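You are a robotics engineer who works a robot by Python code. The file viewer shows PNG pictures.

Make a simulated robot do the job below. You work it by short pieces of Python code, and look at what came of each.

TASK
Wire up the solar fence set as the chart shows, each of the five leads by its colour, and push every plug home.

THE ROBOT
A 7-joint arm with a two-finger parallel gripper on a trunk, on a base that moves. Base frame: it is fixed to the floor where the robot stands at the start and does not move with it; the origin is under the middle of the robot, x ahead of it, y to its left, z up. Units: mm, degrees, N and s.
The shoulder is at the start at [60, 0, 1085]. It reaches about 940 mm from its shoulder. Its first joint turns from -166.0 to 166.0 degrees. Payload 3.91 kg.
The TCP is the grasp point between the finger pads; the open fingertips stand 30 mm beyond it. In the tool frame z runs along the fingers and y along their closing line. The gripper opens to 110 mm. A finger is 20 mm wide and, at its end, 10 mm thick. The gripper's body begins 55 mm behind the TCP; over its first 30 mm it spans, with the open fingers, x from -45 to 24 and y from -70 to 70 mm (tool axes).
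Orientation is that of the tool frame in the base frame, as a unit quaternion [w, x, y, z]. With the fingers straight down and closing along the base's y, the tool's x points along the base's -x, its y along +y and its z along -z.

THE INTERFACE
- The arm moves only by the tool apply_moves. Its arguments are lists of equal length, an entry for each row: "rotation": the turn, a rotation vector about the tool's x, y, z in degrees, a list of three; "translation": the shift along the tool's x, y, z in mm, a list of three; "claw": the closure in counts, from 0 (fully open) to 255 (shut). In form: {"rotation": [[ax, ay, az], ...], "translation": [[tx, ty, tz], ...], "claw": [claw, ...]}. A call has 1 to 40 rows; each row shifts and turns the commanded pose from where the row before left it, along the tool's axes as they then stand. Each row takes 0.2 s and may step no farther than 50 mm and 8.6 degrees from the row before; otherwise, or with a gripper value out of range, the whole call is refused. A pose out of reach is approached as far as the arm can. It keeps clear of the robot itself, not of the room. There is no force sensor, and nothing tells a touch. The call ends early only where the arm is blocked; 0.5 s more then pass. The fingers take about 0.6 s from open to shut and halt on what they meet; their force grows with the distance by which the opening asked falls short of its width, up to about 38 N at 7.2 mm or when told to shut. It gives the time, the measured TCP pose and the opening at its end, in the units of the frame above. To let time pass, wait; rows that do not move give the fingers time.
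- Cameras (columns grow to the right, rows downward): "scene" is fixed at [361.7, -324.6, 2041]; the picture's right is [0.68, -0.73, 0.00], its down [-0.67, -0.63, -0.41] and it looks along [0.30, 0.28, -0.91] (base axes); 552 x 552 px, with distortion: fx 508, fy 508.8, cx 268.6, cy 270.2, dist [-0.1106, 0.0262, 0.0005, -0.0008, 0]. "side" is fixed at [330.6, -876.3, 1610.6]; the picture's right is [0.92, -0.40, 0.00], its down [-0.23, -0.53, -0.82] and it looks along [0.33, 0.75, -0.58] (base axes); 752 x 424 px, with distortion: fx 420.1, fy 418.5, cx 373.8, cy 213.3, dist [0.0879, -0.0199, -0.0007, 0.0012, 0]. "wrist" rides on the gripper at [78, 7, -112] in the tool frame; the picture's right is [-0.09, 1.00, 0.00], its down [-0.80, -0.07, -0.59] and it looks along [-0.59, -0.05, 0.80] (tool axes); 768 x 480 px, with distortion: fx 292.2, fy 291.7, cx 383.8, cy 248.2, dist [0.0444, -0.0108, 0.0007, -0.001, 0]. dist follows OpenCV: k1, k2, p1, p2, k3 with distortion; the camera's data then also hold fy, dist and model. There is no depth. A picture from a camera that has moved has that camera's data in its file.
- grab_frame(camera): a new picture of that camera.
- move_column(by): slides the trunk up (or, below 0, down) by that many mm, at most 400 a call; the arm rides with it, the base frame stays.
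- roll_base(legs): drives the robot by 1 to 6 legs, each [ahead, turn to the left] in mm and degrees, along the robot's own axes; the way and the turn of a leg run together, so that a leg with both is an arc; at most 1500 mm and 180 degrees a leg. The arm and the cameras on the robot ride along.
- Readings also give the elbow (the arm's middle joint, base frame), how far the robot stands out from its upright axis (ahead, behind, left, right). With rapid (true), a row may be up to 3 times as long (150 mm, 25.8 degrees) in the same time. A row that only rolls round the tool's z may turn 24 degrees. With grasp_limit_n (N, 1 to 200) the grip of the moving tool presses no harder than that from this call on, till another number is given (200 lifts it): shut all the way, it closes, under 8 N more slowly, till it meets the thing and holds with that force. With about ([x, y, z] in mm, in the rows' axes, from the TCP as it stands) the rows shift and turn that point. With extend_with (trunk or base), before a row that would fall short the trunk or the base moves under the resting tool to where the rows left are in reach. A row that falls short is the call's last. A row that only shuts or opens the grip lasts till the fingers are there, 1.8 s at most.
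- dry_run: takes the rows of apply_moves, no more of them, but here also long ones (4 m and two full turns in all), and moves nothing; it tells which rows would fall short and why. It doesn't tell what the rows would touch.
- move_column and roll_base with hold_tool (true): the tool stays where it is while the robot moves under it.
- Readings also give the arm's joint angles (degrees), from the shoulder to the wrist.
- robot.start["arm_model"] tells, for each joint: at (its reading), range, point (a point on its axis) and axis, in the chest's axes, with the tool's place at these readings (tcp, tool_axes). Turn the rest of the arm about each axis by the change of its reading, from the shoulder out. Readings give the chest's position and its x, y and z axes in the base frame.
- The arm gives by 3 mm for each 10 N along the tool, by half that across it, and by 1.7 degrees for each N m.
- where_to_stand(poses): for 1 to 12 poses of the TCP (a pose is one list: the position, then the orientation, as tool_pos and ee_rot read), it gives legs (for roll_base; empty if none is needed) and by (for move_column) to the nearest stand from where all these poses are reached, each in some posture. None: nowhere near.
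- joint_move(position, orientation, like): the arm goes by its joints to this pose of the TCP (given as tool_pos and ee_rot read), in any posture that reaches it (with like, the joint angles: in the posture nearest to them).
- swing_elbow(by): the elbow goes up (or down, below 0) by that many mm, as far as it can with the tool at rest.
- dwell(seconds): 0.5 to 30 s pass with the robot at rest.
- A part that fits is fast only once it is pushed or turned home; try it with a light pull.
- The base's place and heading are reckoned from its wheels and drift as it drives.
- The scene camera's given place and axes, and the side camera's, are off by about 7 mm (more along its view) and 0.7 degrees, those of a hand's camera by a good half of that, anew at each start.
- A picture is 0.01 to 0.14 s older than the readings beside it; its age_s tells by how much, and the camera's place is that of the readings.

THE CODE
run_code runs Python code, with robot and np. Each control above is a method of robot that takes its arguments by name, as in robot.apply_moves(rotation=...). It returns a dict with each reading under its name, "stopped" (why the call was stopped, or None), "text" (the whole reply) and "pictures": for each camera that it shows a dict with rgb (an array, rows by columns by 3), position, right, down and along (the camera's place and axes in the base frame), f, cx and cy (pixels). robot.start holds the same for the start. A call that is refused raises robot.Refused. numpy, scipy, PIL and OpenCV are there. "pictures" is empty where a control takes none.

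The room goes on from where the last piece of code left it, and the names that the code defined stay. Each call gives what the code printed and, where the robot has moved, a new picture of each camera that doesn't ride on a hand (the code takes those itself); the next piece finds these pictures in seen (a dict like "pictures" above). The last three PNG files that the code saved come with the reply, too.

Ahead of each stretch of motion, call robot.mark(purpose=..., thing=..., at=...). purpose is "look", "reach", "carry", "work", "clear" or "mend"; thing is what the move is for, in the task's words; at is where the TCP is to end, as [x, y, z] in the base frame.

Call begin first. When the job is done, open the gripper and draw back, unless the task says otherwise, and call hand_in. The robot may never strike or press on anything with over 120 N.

Request:
begin()

```text
The code runs in /workdir/runs/start0.
time: 0.0
tool_pos: [262.5, -233.7, 1328.7]
ee_rot: [0.0, 0.0, 1.0, 0.0]
grip_width: 110.0
joint angles: [-19.3, -20.6, -47.5, 96.3, -15.1, 97.7, -28.4]
elbow: [-35.5, -60.6, 1448.0]
trunk travel left (down, up): [-530.0, 80.0]
robot x, y, heading: [-0.2, 1.4, 0.1]
stands out: [314.0, 250.0, 258.0, 304.0]
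chest position: [-0.3, -0.1, 1085.5]
chest axes: [[1.0, 0.0, 0.0], [0.0, 1.0, 0.0], [0.0, 0.0, 1.0]]
at 0 s; pictures: scene, side
```

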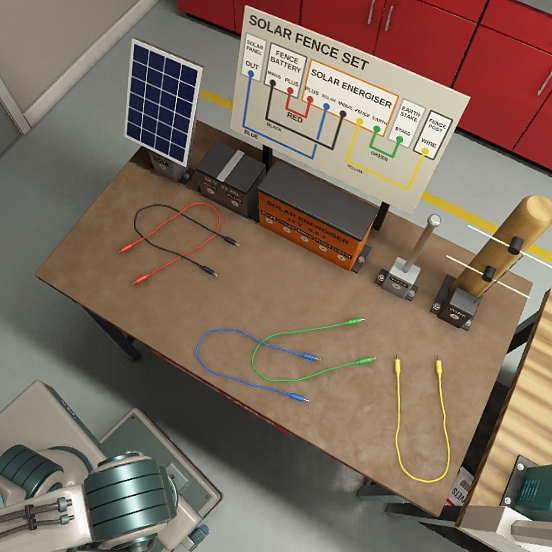

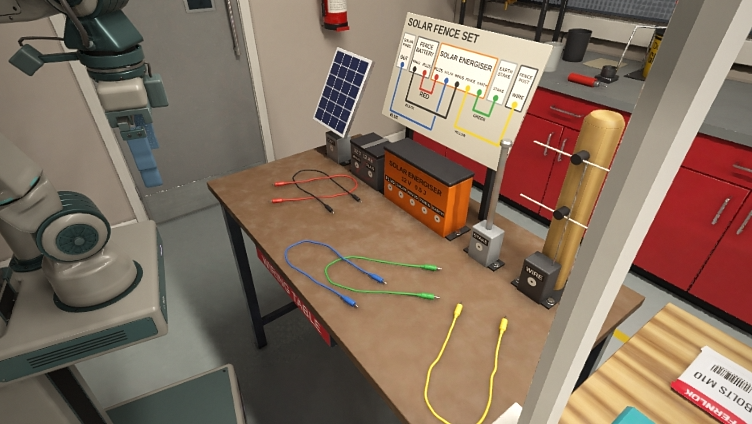

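```python
import cv2, json
from PIL import Image
s=robot.start
for k,v in s.items():
    if k not in('pictures','text'): print(k,v)
print(s['text'])
for k,p in s['pictures'].items():
    print(k,{a:b for a,b in p.items() if a!='rgb'})
def up(img,x0,y0,x1,y1,sc,name):
    im=cv2.resize(img[y0:y1,x0:x1],None,fx=sc,fy=sc,interpolation=cv2.INTER_CUBIC)
    Image.fromarray(im).save(name)
up(s['pictures']['scene']['rgb'],100,0,552,340,3,'a.png')
up(s['pictures']['side']['rgb'],250,0,650,340,3,'b.png')
w=robot.grab_frame(camera='wrist')
print({k:v for k,v in w.items() if k!='pictures'})
pw=w['pictures']['wrist']
print({a:b for a,b in pw.items() if a!='rgb'})
Image.fromarray(pw['rgb']).save('w.png')
```

```text
stopped None
time 0.0
tool_pos [262.5, -233.7, 1328.7]
ee_rot [0.0, 0.0, 1.0, 0.0]
grip_width 110.0
joint angles [-19.3, -20.6, -47.5, 96.3, -15.1, 97.7, -28.4]
elbow [-35.5, -60.6, 1448.0]
trunk travel left (down, up) [-530.0, 80.0]
robot x, y, heading [-0.2, 1.4, 0.1]
stands out [314.0, 250.0, 258.0, 304.0]
chest position [-0.3, -0.1, 1085.5]
chest axes [[1.0, 0.0, 0.0], [0.0, 1.0, 0.0], [0.0, 0.0, 1.0]]
arm_model {'at': [-19.26, -20.58, -47.52, 96.27, -15.15, 97.7, -28.43], 'range': [[-164.0, 164.0], [-84.0, 118.0], [-147.0, 147.0], [2.0, 147.0], [-164.0, 164.0], [-115.0, 115.0], [-172.0, 172.0]], 'point': [[60.0, 0.0, -159.9], [60.0, 0.0, 0.1], [22.2, -13.2, 106.8], [-34.3, -62.5, 364.8], [54.3, -121.7, 415.9], [261.7, -234.1, 447.7], [261.7, -234.1, 377.7]], 'axis': [[0.0, 0.0, -1.0], [-0.3299, 0.944, 0.0], [-0.3318, -0.1159, 0.9362], [0.429, 0.8653, 0.2592], [0.8714, -0.4721, 0.1337], [0.4763, 0.8793, 0.0002], [-0.0001, 0.0003, -1.0]], 'slides': [False, False, False, False, False, False, False], 'tcp': [261.6, -234.0, 242.7], 'tool_axes': [[-1.0, 0.0002, 0.0001], [0.0002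, 1.0, 0.0003], [-0.0001, 0.0003, -1.0]]}
time: 0.0
tool_pos: [262.5, -233.7, 1328.7]
ee_rot: [0.0, 0.0, 1.0, 0.0]
grip_width: 110.0
joint angles: [-19.3, -20.6, -47.5, 96.3, -15.1, 97.7, -28.4]
elbow: [-35.5, -60.6, 1448.0]
trunk travel left (down, up): [-530.0, 80.0]
robot x, y, heading: [-0.2, 1.4, 0.1]
stands out: [314.0, 250.0, 258.0, 304.0]
chest position: [-0.3, -0.1, 1085.5]
chest axes: [[1.0, 0.0, 0.0], [0.0, 1.0, 0.0], [0.0, 0.0, 1.0]]
scene {'position': array([ 361.7, -324.6, 2041. ]), 'right': array([ 0.6848, -0.7288,  0.    ]), 'down': array([-0.6662, -0.626 , -0.4053]), 'along': array([ 0.2954,  0.2775, -0.9142]), 'f': 508.0, 'cx': 268.6, 'cy': 270.2, 'fy': 508.8, 'dist': array([-0.1106,  0.0262,  0.0005, -0.0008,  0.    ]), 'model': 'radial', 'age_s': 0.1}
wrist {'position': array([ 183.6, -227.7, 1439.6]), 'right': array([8.90e-02, 9.96e-01, 2.00e-04]), 'down': array([ 0.8015, -0.0717,  0.5937]), 'along': array([ 0.5914, -0.0527, -0.8047]), 'f': 292.2, 'cx': 383.8, 'cy': 248.2, 'fy': 291.7, 'dist': array([ 0.0444, -0.0108,  0.0007, -0.001 ,  0.    ]), 'model': 'radial', 'age_s': 0.046}
side {'position': array([ 330.6, -876.3, 1610.6]), 'right': array([ 0.9155, -0.4023,  0.    ]), 'down': array([-0.233 , -0.5302, -0.8152]), 'along': array([ 0.328 ,  0.7464, -0.5791]), 'f': 420.1, 'cx': 373.8, 'cy': 213.3, 'fy': 418.5, 'dist': array([ 0.0879, -0.0199, -0.0007,  0.0012,  0.    ]), 'model': 'radial', 'age_s': 0.075}
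{'stopped': None, 'text': 'taken', 'taken': ''}
{'position': array([ 183.6, -227.7, 1439.6]), 'right': array([8.90e-02, 9.96e-01, 2.00e-04]), 'down': array([ 0.8015, -0.0717,  0.5937]), 'along': array([ 0.5914, -0.0527, -0.8047]), 'f': 292.2, 'cx': 383.8, 'cy': 248.2, 'fy': 291.7, 'dist': array([ 0.0444, -0.0108,  0.0007, -0.001 ,  0.    ]), 'model': 'radial', 'age_s': 0.046}
at 0 s; pictures: a.png, b.png, w.png
```

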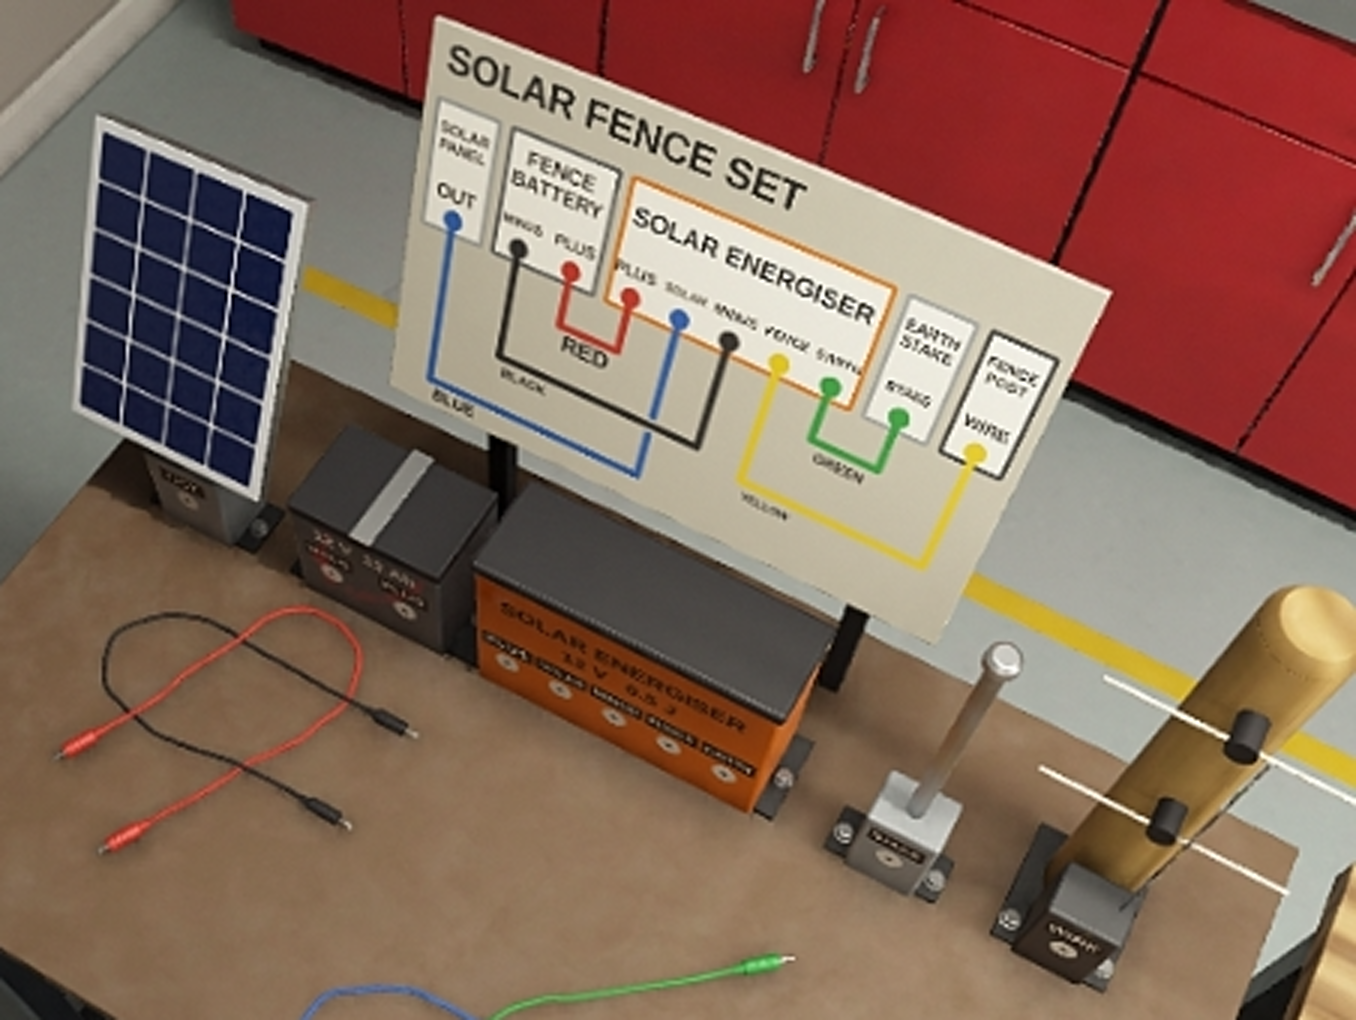

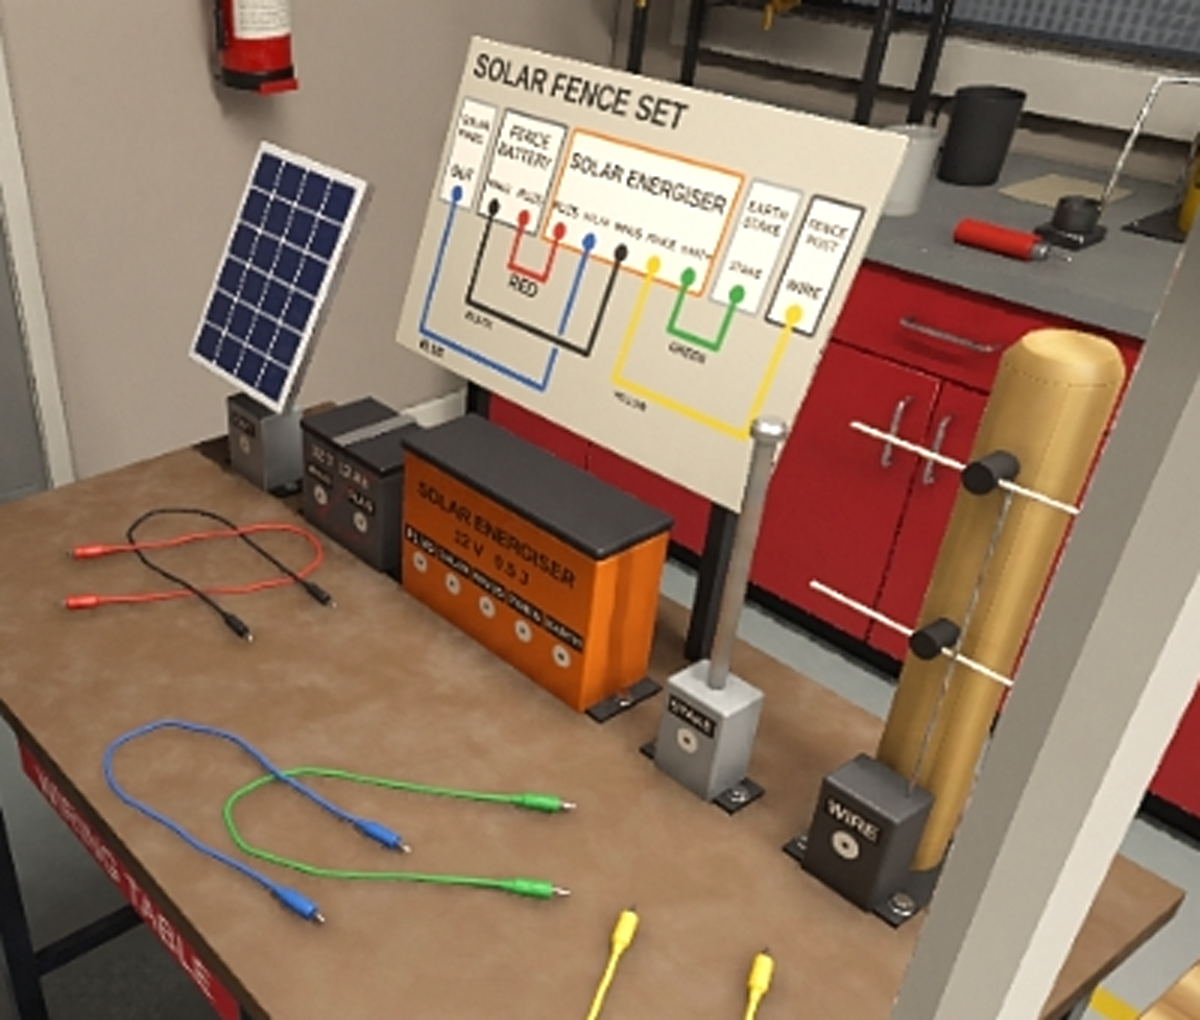

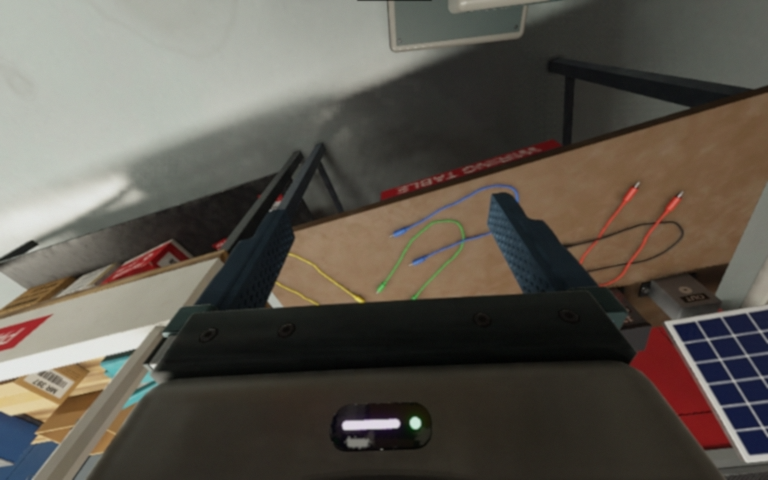

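```python
from scipy.spatial.transform import Rotation as Rot
from scipy.optimize import least_squares
P0=s['pictures']
def K(p): return np.array([[p['f'],0,p['cx']],[0,p.get('fy',p['f']),p['cy']],[0,0,1.]])
def Rm(p):
    M=np.array([p['right'],p['down'],p['along']],float)
    u,_,vt=np.linalg.svd(M); return u@vt
def ray(p,uv):
    n=cv2.undistortPoints(np.array(uv,float).reshape(-1,1,2),K(p),np.array(p['dist'])).reshape(-1,2)
    d=np.c_[n,np.ones(len(n))]@Rm(p)
    d/=np.linalg.norm(d,axis=1)[:,None]
    return d[0] if np.ndim(uv)==1 else d
def proj(p,X):
    X=np.array(X,float); one=X.ndim==1
    Xc=(X.reshape(-1,3)-p['position'])@Rm(p).T
    uv,_=cv2.projectPoints(Xc.reshape(-1,1,3),np.zeros(3),np.zeros(3),K(p),np.array(p['dist']))
    uv=uv.reshape(-1,2); return uv[0] if one else uv
def onz(p,uv,z):
    d=ray(p,uv); o=np.array(p['position'])
    if d.ndim==1: return o+d*(z-o[2])/d[2]
    return o+d*((z-o[2])/d[:,2])[:,None]
def tri(obs):
    A=np.zeros((3,3));b=np.zeros(3)
    for p,uv in obs:
        d=ray(p,uv);M=np.eye(3)-np.outer(d,d);A+=M;b+=M@p['position']
    X=np.linalg.solve(A,b)
    return X,[np.round(proj(p,X)-uv,1) for p,uv in obs]
def crop(img,x0,y0,x1,y1,sc,name=None,step=10,pts=None,gamma=1.0):
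    x0=max(0,int(x0));y0=max(0,int(y0));x1=min(img.shape[1],int(x1));y1=min(img.shape[0],int(y1))
    c=img[y0:y1,x0:x1]
    if gamma!=1: c=(255*(c/255.)**gamma).astype(np.uint8)
    im=cv2.resize(c,None,fx=sc,fy=sc,interpolation=cv2.INTER_CUBIC).copy()
    for x in range((x0//step+1)*step,x1,step):
        X=int((x-x0+.5)*sc); cv2.line(im,(X,0),(X,8),(255,255,0),1); cv2.putText(im,str(x),(X-12,20),0,.38,(255,255,0),1)
    for y in range((y0//step+1)*step,y1,step):
        Y=int((y-y0+.5)*sc); cv2.line(im,(0,Y),(8,Y),(255,255,0),1); cv2.putText(im,str(y),(10,Y+4),0,.38,(255,255,0),1)
    if pts is not None:
        for u,v in pts:
            cv2.drawMarker(im,(int((u-x0+.5)*sc),int((v-y0+.5)*sc)),(255,0,255),cv2.MARKER_CROSS,9,1)
    if name: Image.fromarray(im).save(name)
    return im
crop(P0['scene']['rgb'],110,140,270,300,7,'a.png')
crop(P0['side']['rgb'],260,120,420,230,8,'b.png')
crop(P0['scene']['rgb'],180,300,470,490,5,'c.png')
```

```text
at 0 s; pictures: a.png, b.png, c.png
```

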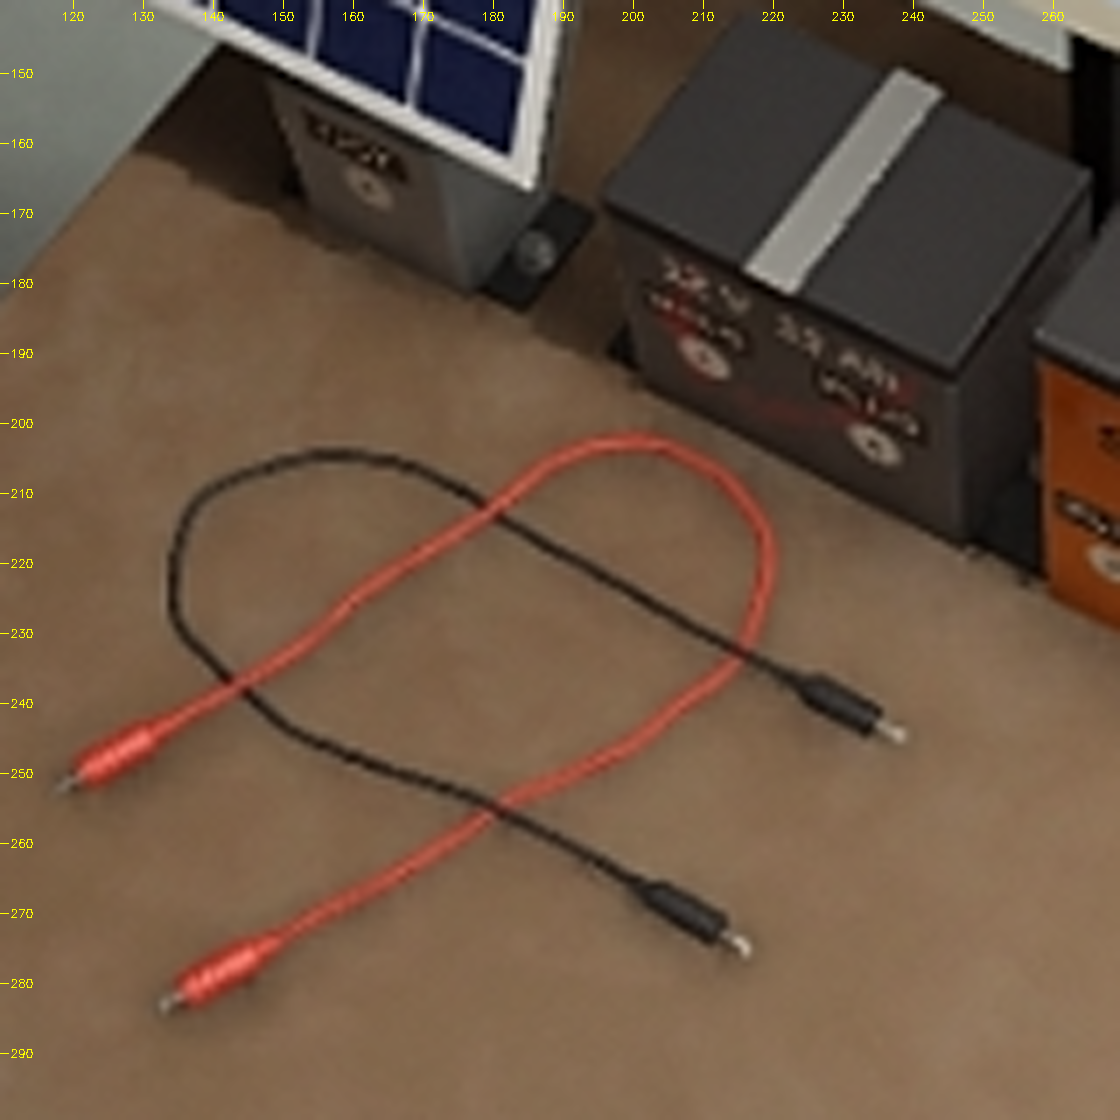

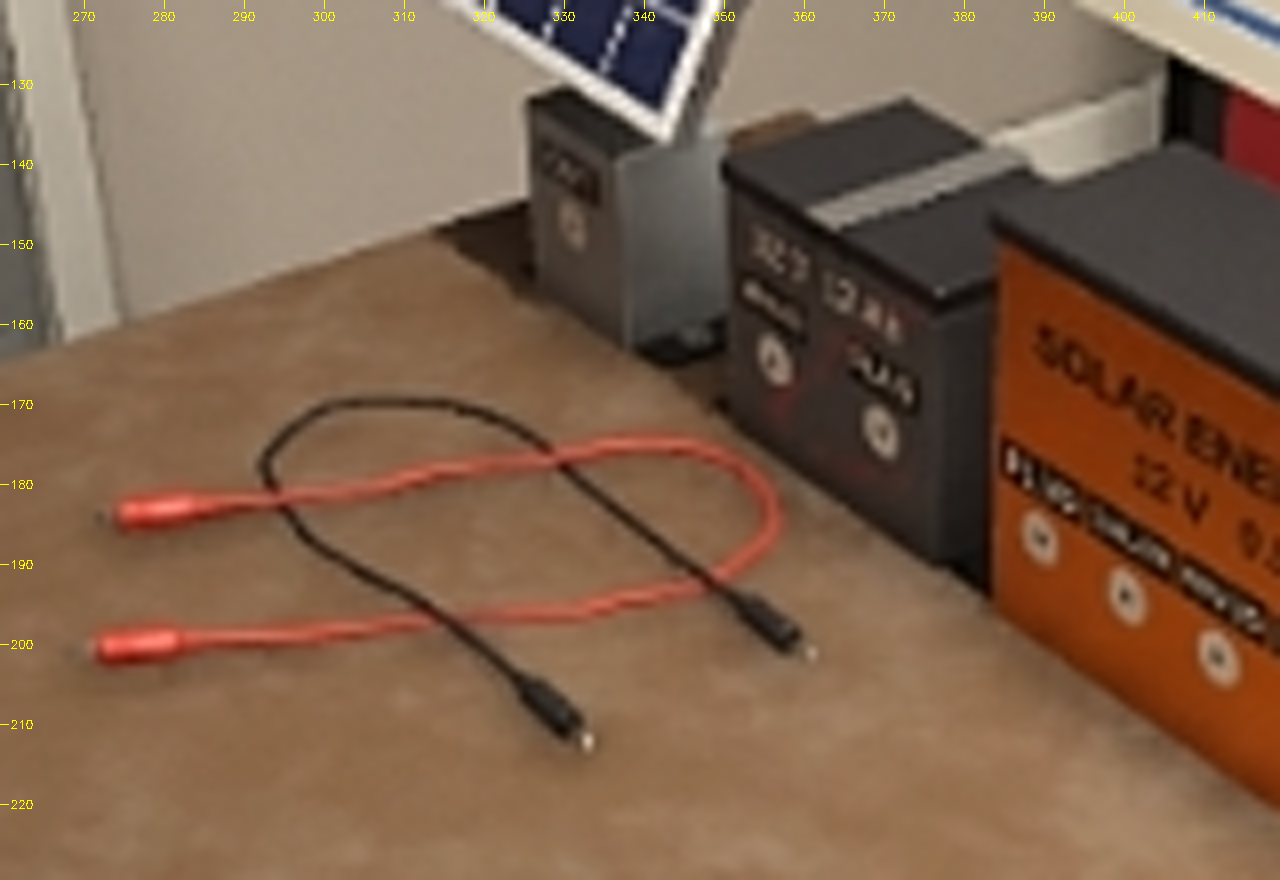

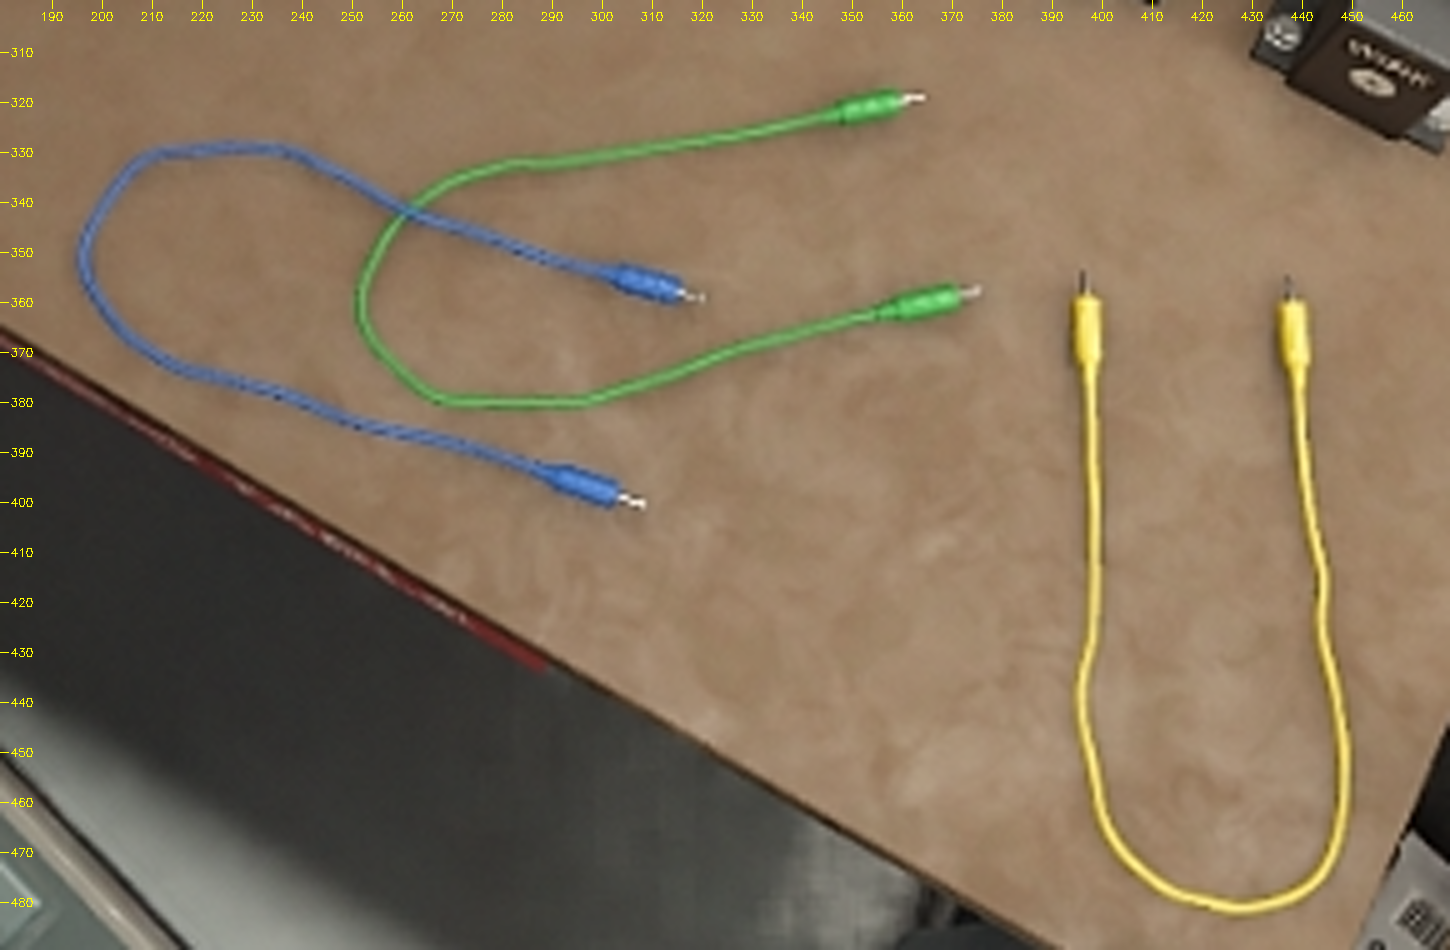

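```python
crop(P0['scene']['rgb'],250,190,490,340,6,'a.png')
crop(P0['side']['rgb'],375,170,575,350,7,'b.png')
crop(P0['wrist']['rgb'],260,150,730,330,3,'c.png',step=20)
```

```text
at 0 s; pictures: a.png, b.png, c.png
```

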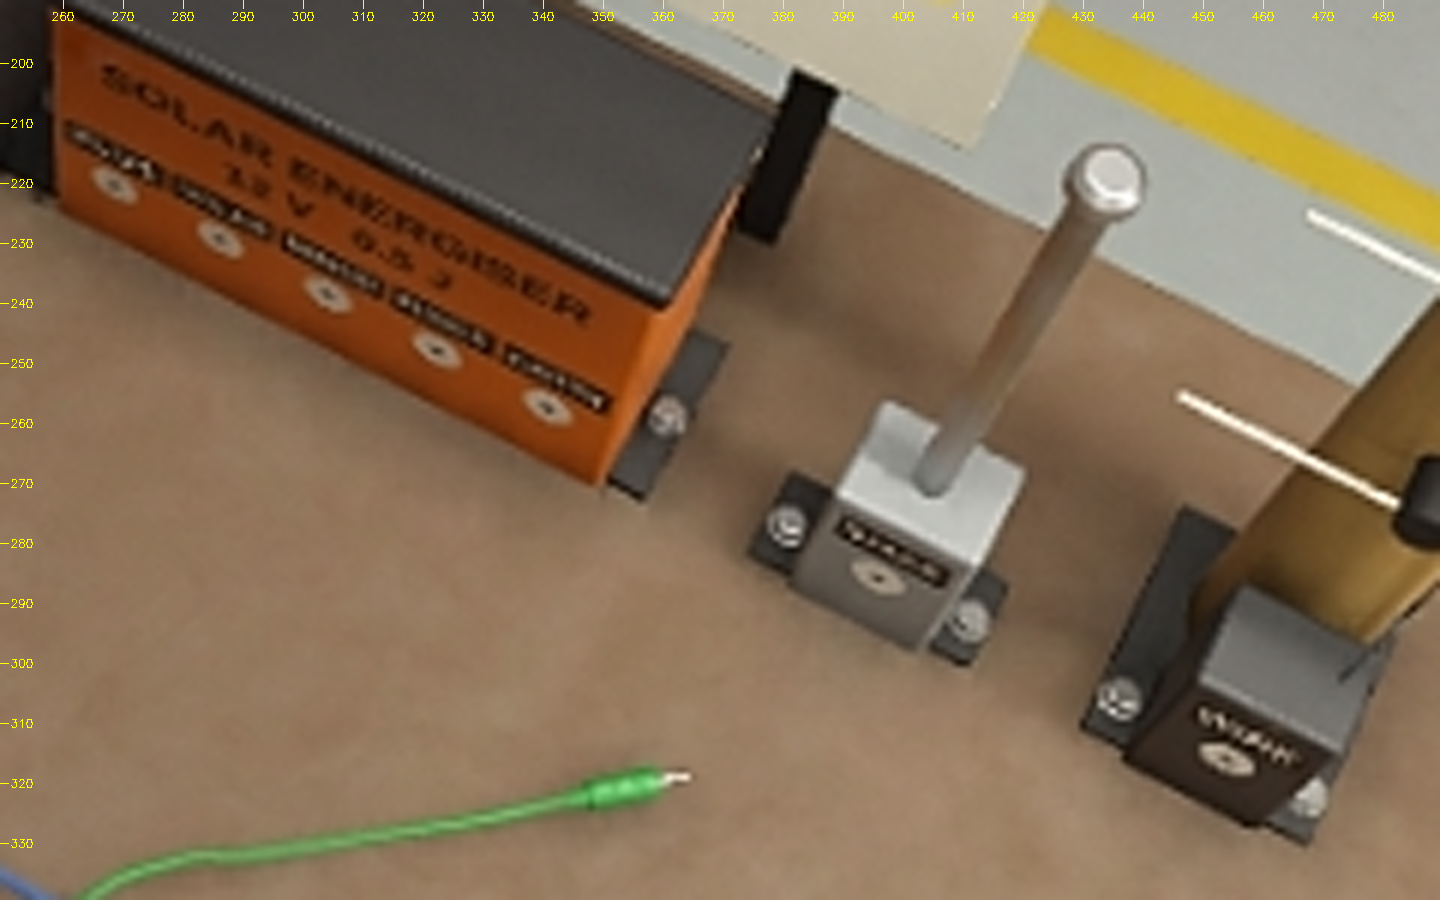

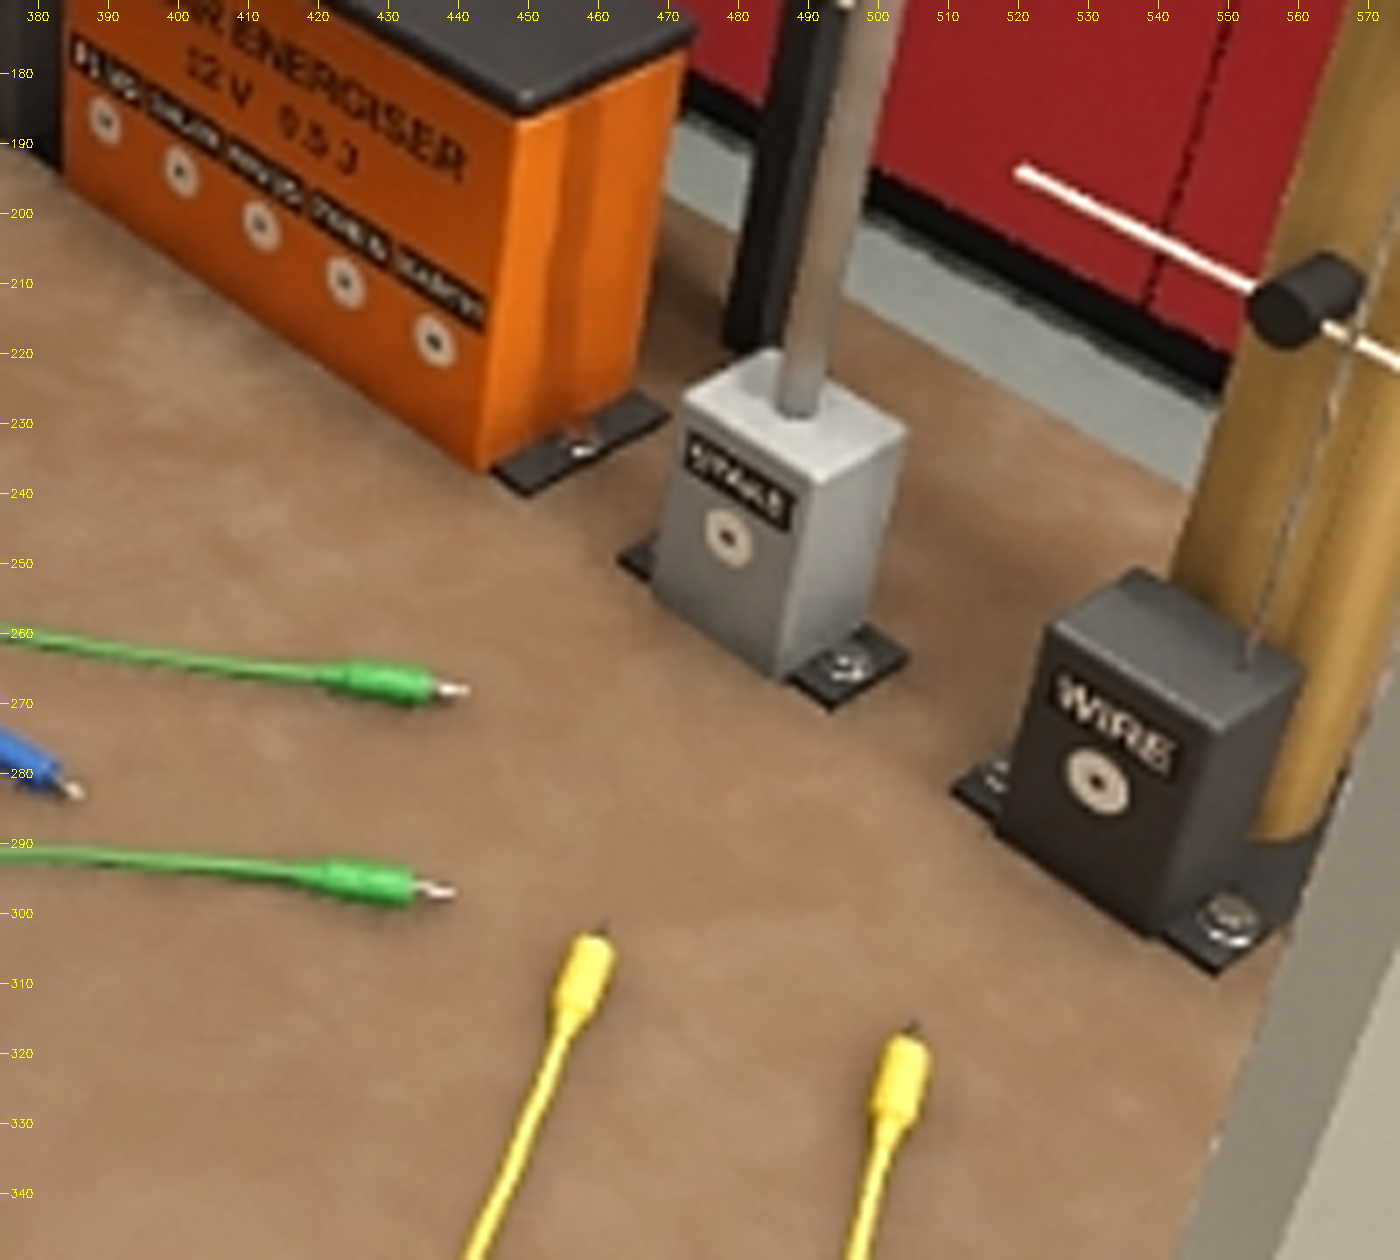

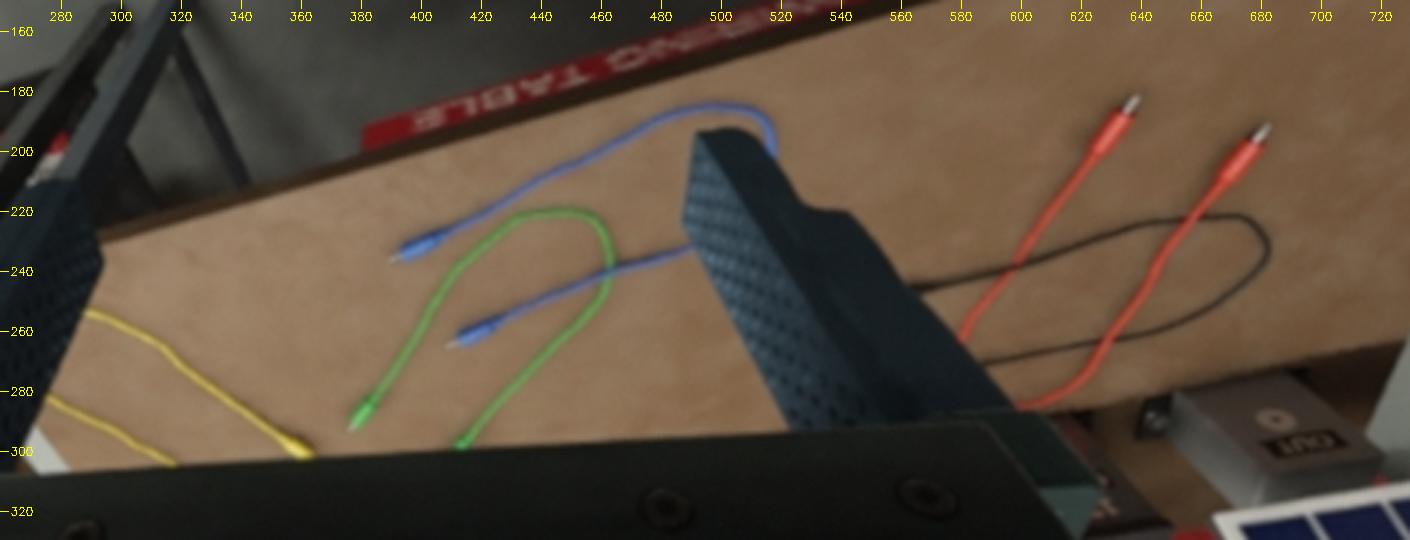

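```python
np.set_printoptions(precision=2,suppress=True,linewidth=150)
sc,sd,wr=P0['scene'],P0['side'],P0['wrist']
def c2(x,y,x0,y0,s_): return (x0+x/s_-.5,y0+y/s_-.5)
pts={
'OUT':[c2(368,187,110,140,7),c2(571,226,260,120,8),c2(1274,419,260,150,3)],
'BMINUS':[c2(706,358,110,140,7),c2(774,360,260,120,8),None],
'BPLUS':[c2(874,445,110,140,7),c2(881,432,260,120,8),None],
'PLUS':[c2(115,186,250,190,6),c2(106,121,375,170,7),None],
'SOLAR':[c2(220,239,250,190,6),c2(181,171,375,170,7),None],
'MINUS':[c2(328,294,250,190,6),c2(261,224,375,170,7),None],
'FENCE':[c2(436,350,250,190,6),c2(345,282,375,170,7),None],
'EARTH':[c2(547,407,250,190,6),c2(435,341,375,170,7),None],
'STAKE':[c2(878,578,250,190,6),c2(728,537,375,170,7),None],
'WIRE':[c2(1226,759,250,190,6),c2(1097,781,375,170,7),None],
'redA_f':[c2(80,774,110,140,7),c2(118,515,260,120,8),c2(1253,146,260,150,3)],
'redB_f':[c2(180,993,110,140,7),c2(96,648,260,120,8),c2(1125,114,260,150,3)],
'blkA_tip':[c2(905,738,110,140,7),c2(813,657,260,120,8),None],
'blkB_tip':[c2(749,952,110,140,7),c2(590,747,260,120,8),None],
'grnA_tip':[c2(925,97,180,300,5),c2(469,690,375,170,7),None],
'grnB_tip':[c2(981,290,180,300,5),c2(455,892,375,170,7),c2(350,432,260,150,3)],
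'bluA_tip':[c2(706,298,180,300,5),c2(84,795,375,170,7),c2(445,347,260,150,3)],
'yelA_tip':[c2(1083,272,180,300,5),c2(604,924,375,170,7),None],
'yelB_tip':[c2(1288,277,180,300,5),c2(914,1023,375,170,7),None],
'E_botR':[c2(600,487,250,190,6),c2(479,472,375,170,7),None],
'E_topR':[c2(665,298,250,190,6),c2(526,97,375,170,7),None],
'E_topL':[c2(1036,337,110,140,7),c2(991,207,260,120,8),None],
'B_topR':[c2(951,365,110,140,7),c2(940,291,260,120,8),None],
'panel_BR':[c2(531,188,110,140,7),c2(668,141,260,120,8),None],
'stake_topR':[c2(975,563,250,190,6),c2(820,478,375,170,7),None],
'wire_topR':[c2(1339,750,250,190,6),c2(1217,728,375,170,7),None],
'lowwire':[c2(1179,396,250,190,6),c2(1016,171,375,170,7),None],
}
T0={}
for k,v in pts.items():
    X,r=tri([(sc,v[0]),(sd,v[1])]); T0[k]=X
    e=''
    if v[2]: e=tri([(sc,v[0]),(sd,v[1]),(wr,v[2])])
    print(k,X,r,e)
```

```text
OUT [739.47 420.91 937.48] [array([-1.4,  1.1]), array([ 1.3, -0.4])] (array([740.37, 426.27, 932.05]), [array([-2.1,  0.9]), array([1.1, 0.4]), array([-0.1,  1.2])])
BMINUS [775.39 272.68 936.5 ] [array([-1. ,  0.7]), array([ 0.9, -0.3])] 
BPLUS [792.38 201.88 935.37] [array([-0.8,  0.6]), array([ 0.7, -0.2])] 
PLUS [816.1  104.13 934.51] [array([-0.6,  0.4]), array([ 0.6, -0.2])] 
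SOLAR [828.08  55.72 933.85] [array([-0.5,  0.4]), array([ 0.5, -0.2])] 
MINUS [839.98   6.41 933.53] [array([-0.4,  0.3]), array([ 0.4, -0.1])] 
FENCE [852.19 -42.05 931.55] [array([-0.3,  0.2]), array([ 0.3, -0.1])] 
EARTH [864.08 -91.56 931.39] [array([-0.2,  0.1]), array([ 0.2, -0.1])] 
STAKE [ 898.3  -235.64  930.16] [array([ 0., -0.]), array([-0.,  0.])] 
WIRE [ 933.49 -383.28  929.13] [array([ 0.4, -0.2]), array([-0.4,  0.1])] 
redA_f [512.58 338.03 888.86] [array([-1.4,  1.1]), array([ 1.4, -0.3])] (array([512.8 , 336.57, 890.73]), [array([-1.2,  1.1]), array([ 1.5, -0.6]), array([-0.1, -0.6])])
redB_f [482.22 246.12 887.15] [array([-1.3,  1. ]), array([ 1.3, -0.3])] (array([482.37, 245.78, 888.17]), [array([-1.2,  0.9]), array([ 1.3, -0.5]), array([-0.4, -0.4])])
blkA_tip [731.67 129.15 887.3 ] [array([-0.6,  0.5]), array([ 0.6, -0.2])] 
blkB_tip [634.39 111.39 883.72] [array([-0.7,  0.5]), array([ 0.7, -0.2])] 
grnA_tip [ 799.72 -229.05  886.49] [array([ 0.2, -0.1]), array([-0.2,  0.1])] 
grnB_tip [ 746.02 -308.09  882.63] [array([ 0.3, -0.2]), array([-0.4,  0.1])] (array([ 749.38, -303.17,  874.83]), [array([-1. , -1.8]), array([-0.5,  0.6]), array([-1.6,  0.2])])
bluA_tip [ 654.98 -215.44  879.46] [array([-0.1,  0.1]), array([ 0.1, -0. ])] (array([ 656.39, -212.1 ,  875.31]), [array([-0.9, -0.9]), array([0. , 0.1]), array([-1.1,  0.1])])
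yelA_tip [ 785.47 -338.03  880.64] [array([ 0., -0.]), array([-0.,  0.])] 
yelB_tip [ 850.05 -412.01  881.99] [array([ 0.2, -0.1]), array([-0.3,  0.1])] 
E_botR [ 871.33 -121.51  885.42] [array([-0.4,  0.2]), array([ 0.4, -0.1])] 
E_topR [ 870.5  -121.6  1058.17] [array([-0.,  0.]), array([ 0., -0.])] 
E_topL [ 806.77  131.41 1063.53] [array([-1. ,  0.7]), array([ 0.9, -0.3])] 
B_topR [ 802.82  168.54 1012.27] [array([-0.8,  0.6]), array([ 0.7, -0.2])] 
panel_BR [ 751.81  324.6  1017.04] [array([-1.1,  0.8]), array([ 1. , -0.3])] 
stake_topR [ 908.31 -263.03  974.01] [array([ 0.2, -0.1]), array([-0.2,  0.1])] 
wire_topR [ 943.48 -411.05  973.17] [array([ 0.4, -0.2]), array([-0.4,  0.1])] 
lowwire [ 940.43 -285.48 1104.45] [array([-0.,  0.]), array([ 0., -0.])]
at 0 s; pictures: none, as the robot has not moved
```

```python
crop(sd['rgb'],0,0,220,220,6,'a.png',gamma=0.7)
crop(sd['rgb'],0,150,420,424,3,'b.png',step=20,gamma=0.7)
crop(sc['rgb'],0,250,552,552,2.6,'c.png',step=20,gamma=0.8)
yaw=np.radians(13.57); n=np.array([np.cos(yaw),np.sin(yaw),0]); l=np.array([-np.sin(yaw),np.cos(yaw),0])
uvz=lambda X: np.array([X@n,X@l,X[2]])
for k,X in T0.items(): print(k,uvz(X))
for uv in [(35,273),(441,514),(200,375),(533,283)]:
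    X=onz(sc,uv,877);print(uv,X,uvz(X))
```

```text
OUT [817.58 235.66 937.48]
BMINUS [817.72  83.13 936.5 ]
BPLUS [817.63  10.32 935.37]
PLUS [817.75 -90.26 934.51]
SOLAR [ 818.03 -140.13  933.85]
MINUS [ 818.03 -190.86  933.53]
FENCE [ 818.53 -240.83  931.55]
EARTH [ 818.48 -291.75  931.39]
STAKE [ 817.93 -439.83  930.16]
WIRE [ 817.5  -591.61  929.13]
redA_f [577.59 208.33 888.86]
redB_f [526.51 126.11 887.15]
blkA_tip [741.54 -46.12 887.3 ]
blkB_tip [642.81 -40.57 883.72]
grnA_tip [ 723.65 -410.29  886.49]
grnB_tip [ 652.91 -474.53  882.63]
bluA_tip [ 586.15 -363.1   879.46]
yelA_tip [ 684.23 -512.9   880.64]
yelB_tip [ 729.65 -599.95  881.99]
E_botR [ 818.49 -322.56  885.42]
E_topR [ 817.67 -322.46 1058.17]
E_topL [ 815.08  -61.56 1063.53]
B_topR [ 819.96  -24.54 1012.27]
panel_BR [ 806.99  139.14 1017.04]
stake_topR [ 821.24 -468.8   974.01]
wire_topR [ 820.7  -620.95  973.17]
lowwire [ 847.2  -498.16 1104.45]
(35, 273) [323.25 458.74 877.  ] [421.86 370.09 877.  ]
(441, 514) [ 576.05 -628.41  877.  ] [ 412.52 -746.03  877.  ]
(200, 375) [436.68 -36.83 877.  ] [ 415.85 -138.26  877.  ]
(533, 283) [1174.96 -488.37  877.  ] [1027.57 -750.43  877.  ]
at 0 s; pictures: a.png, b.png, c.png
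```

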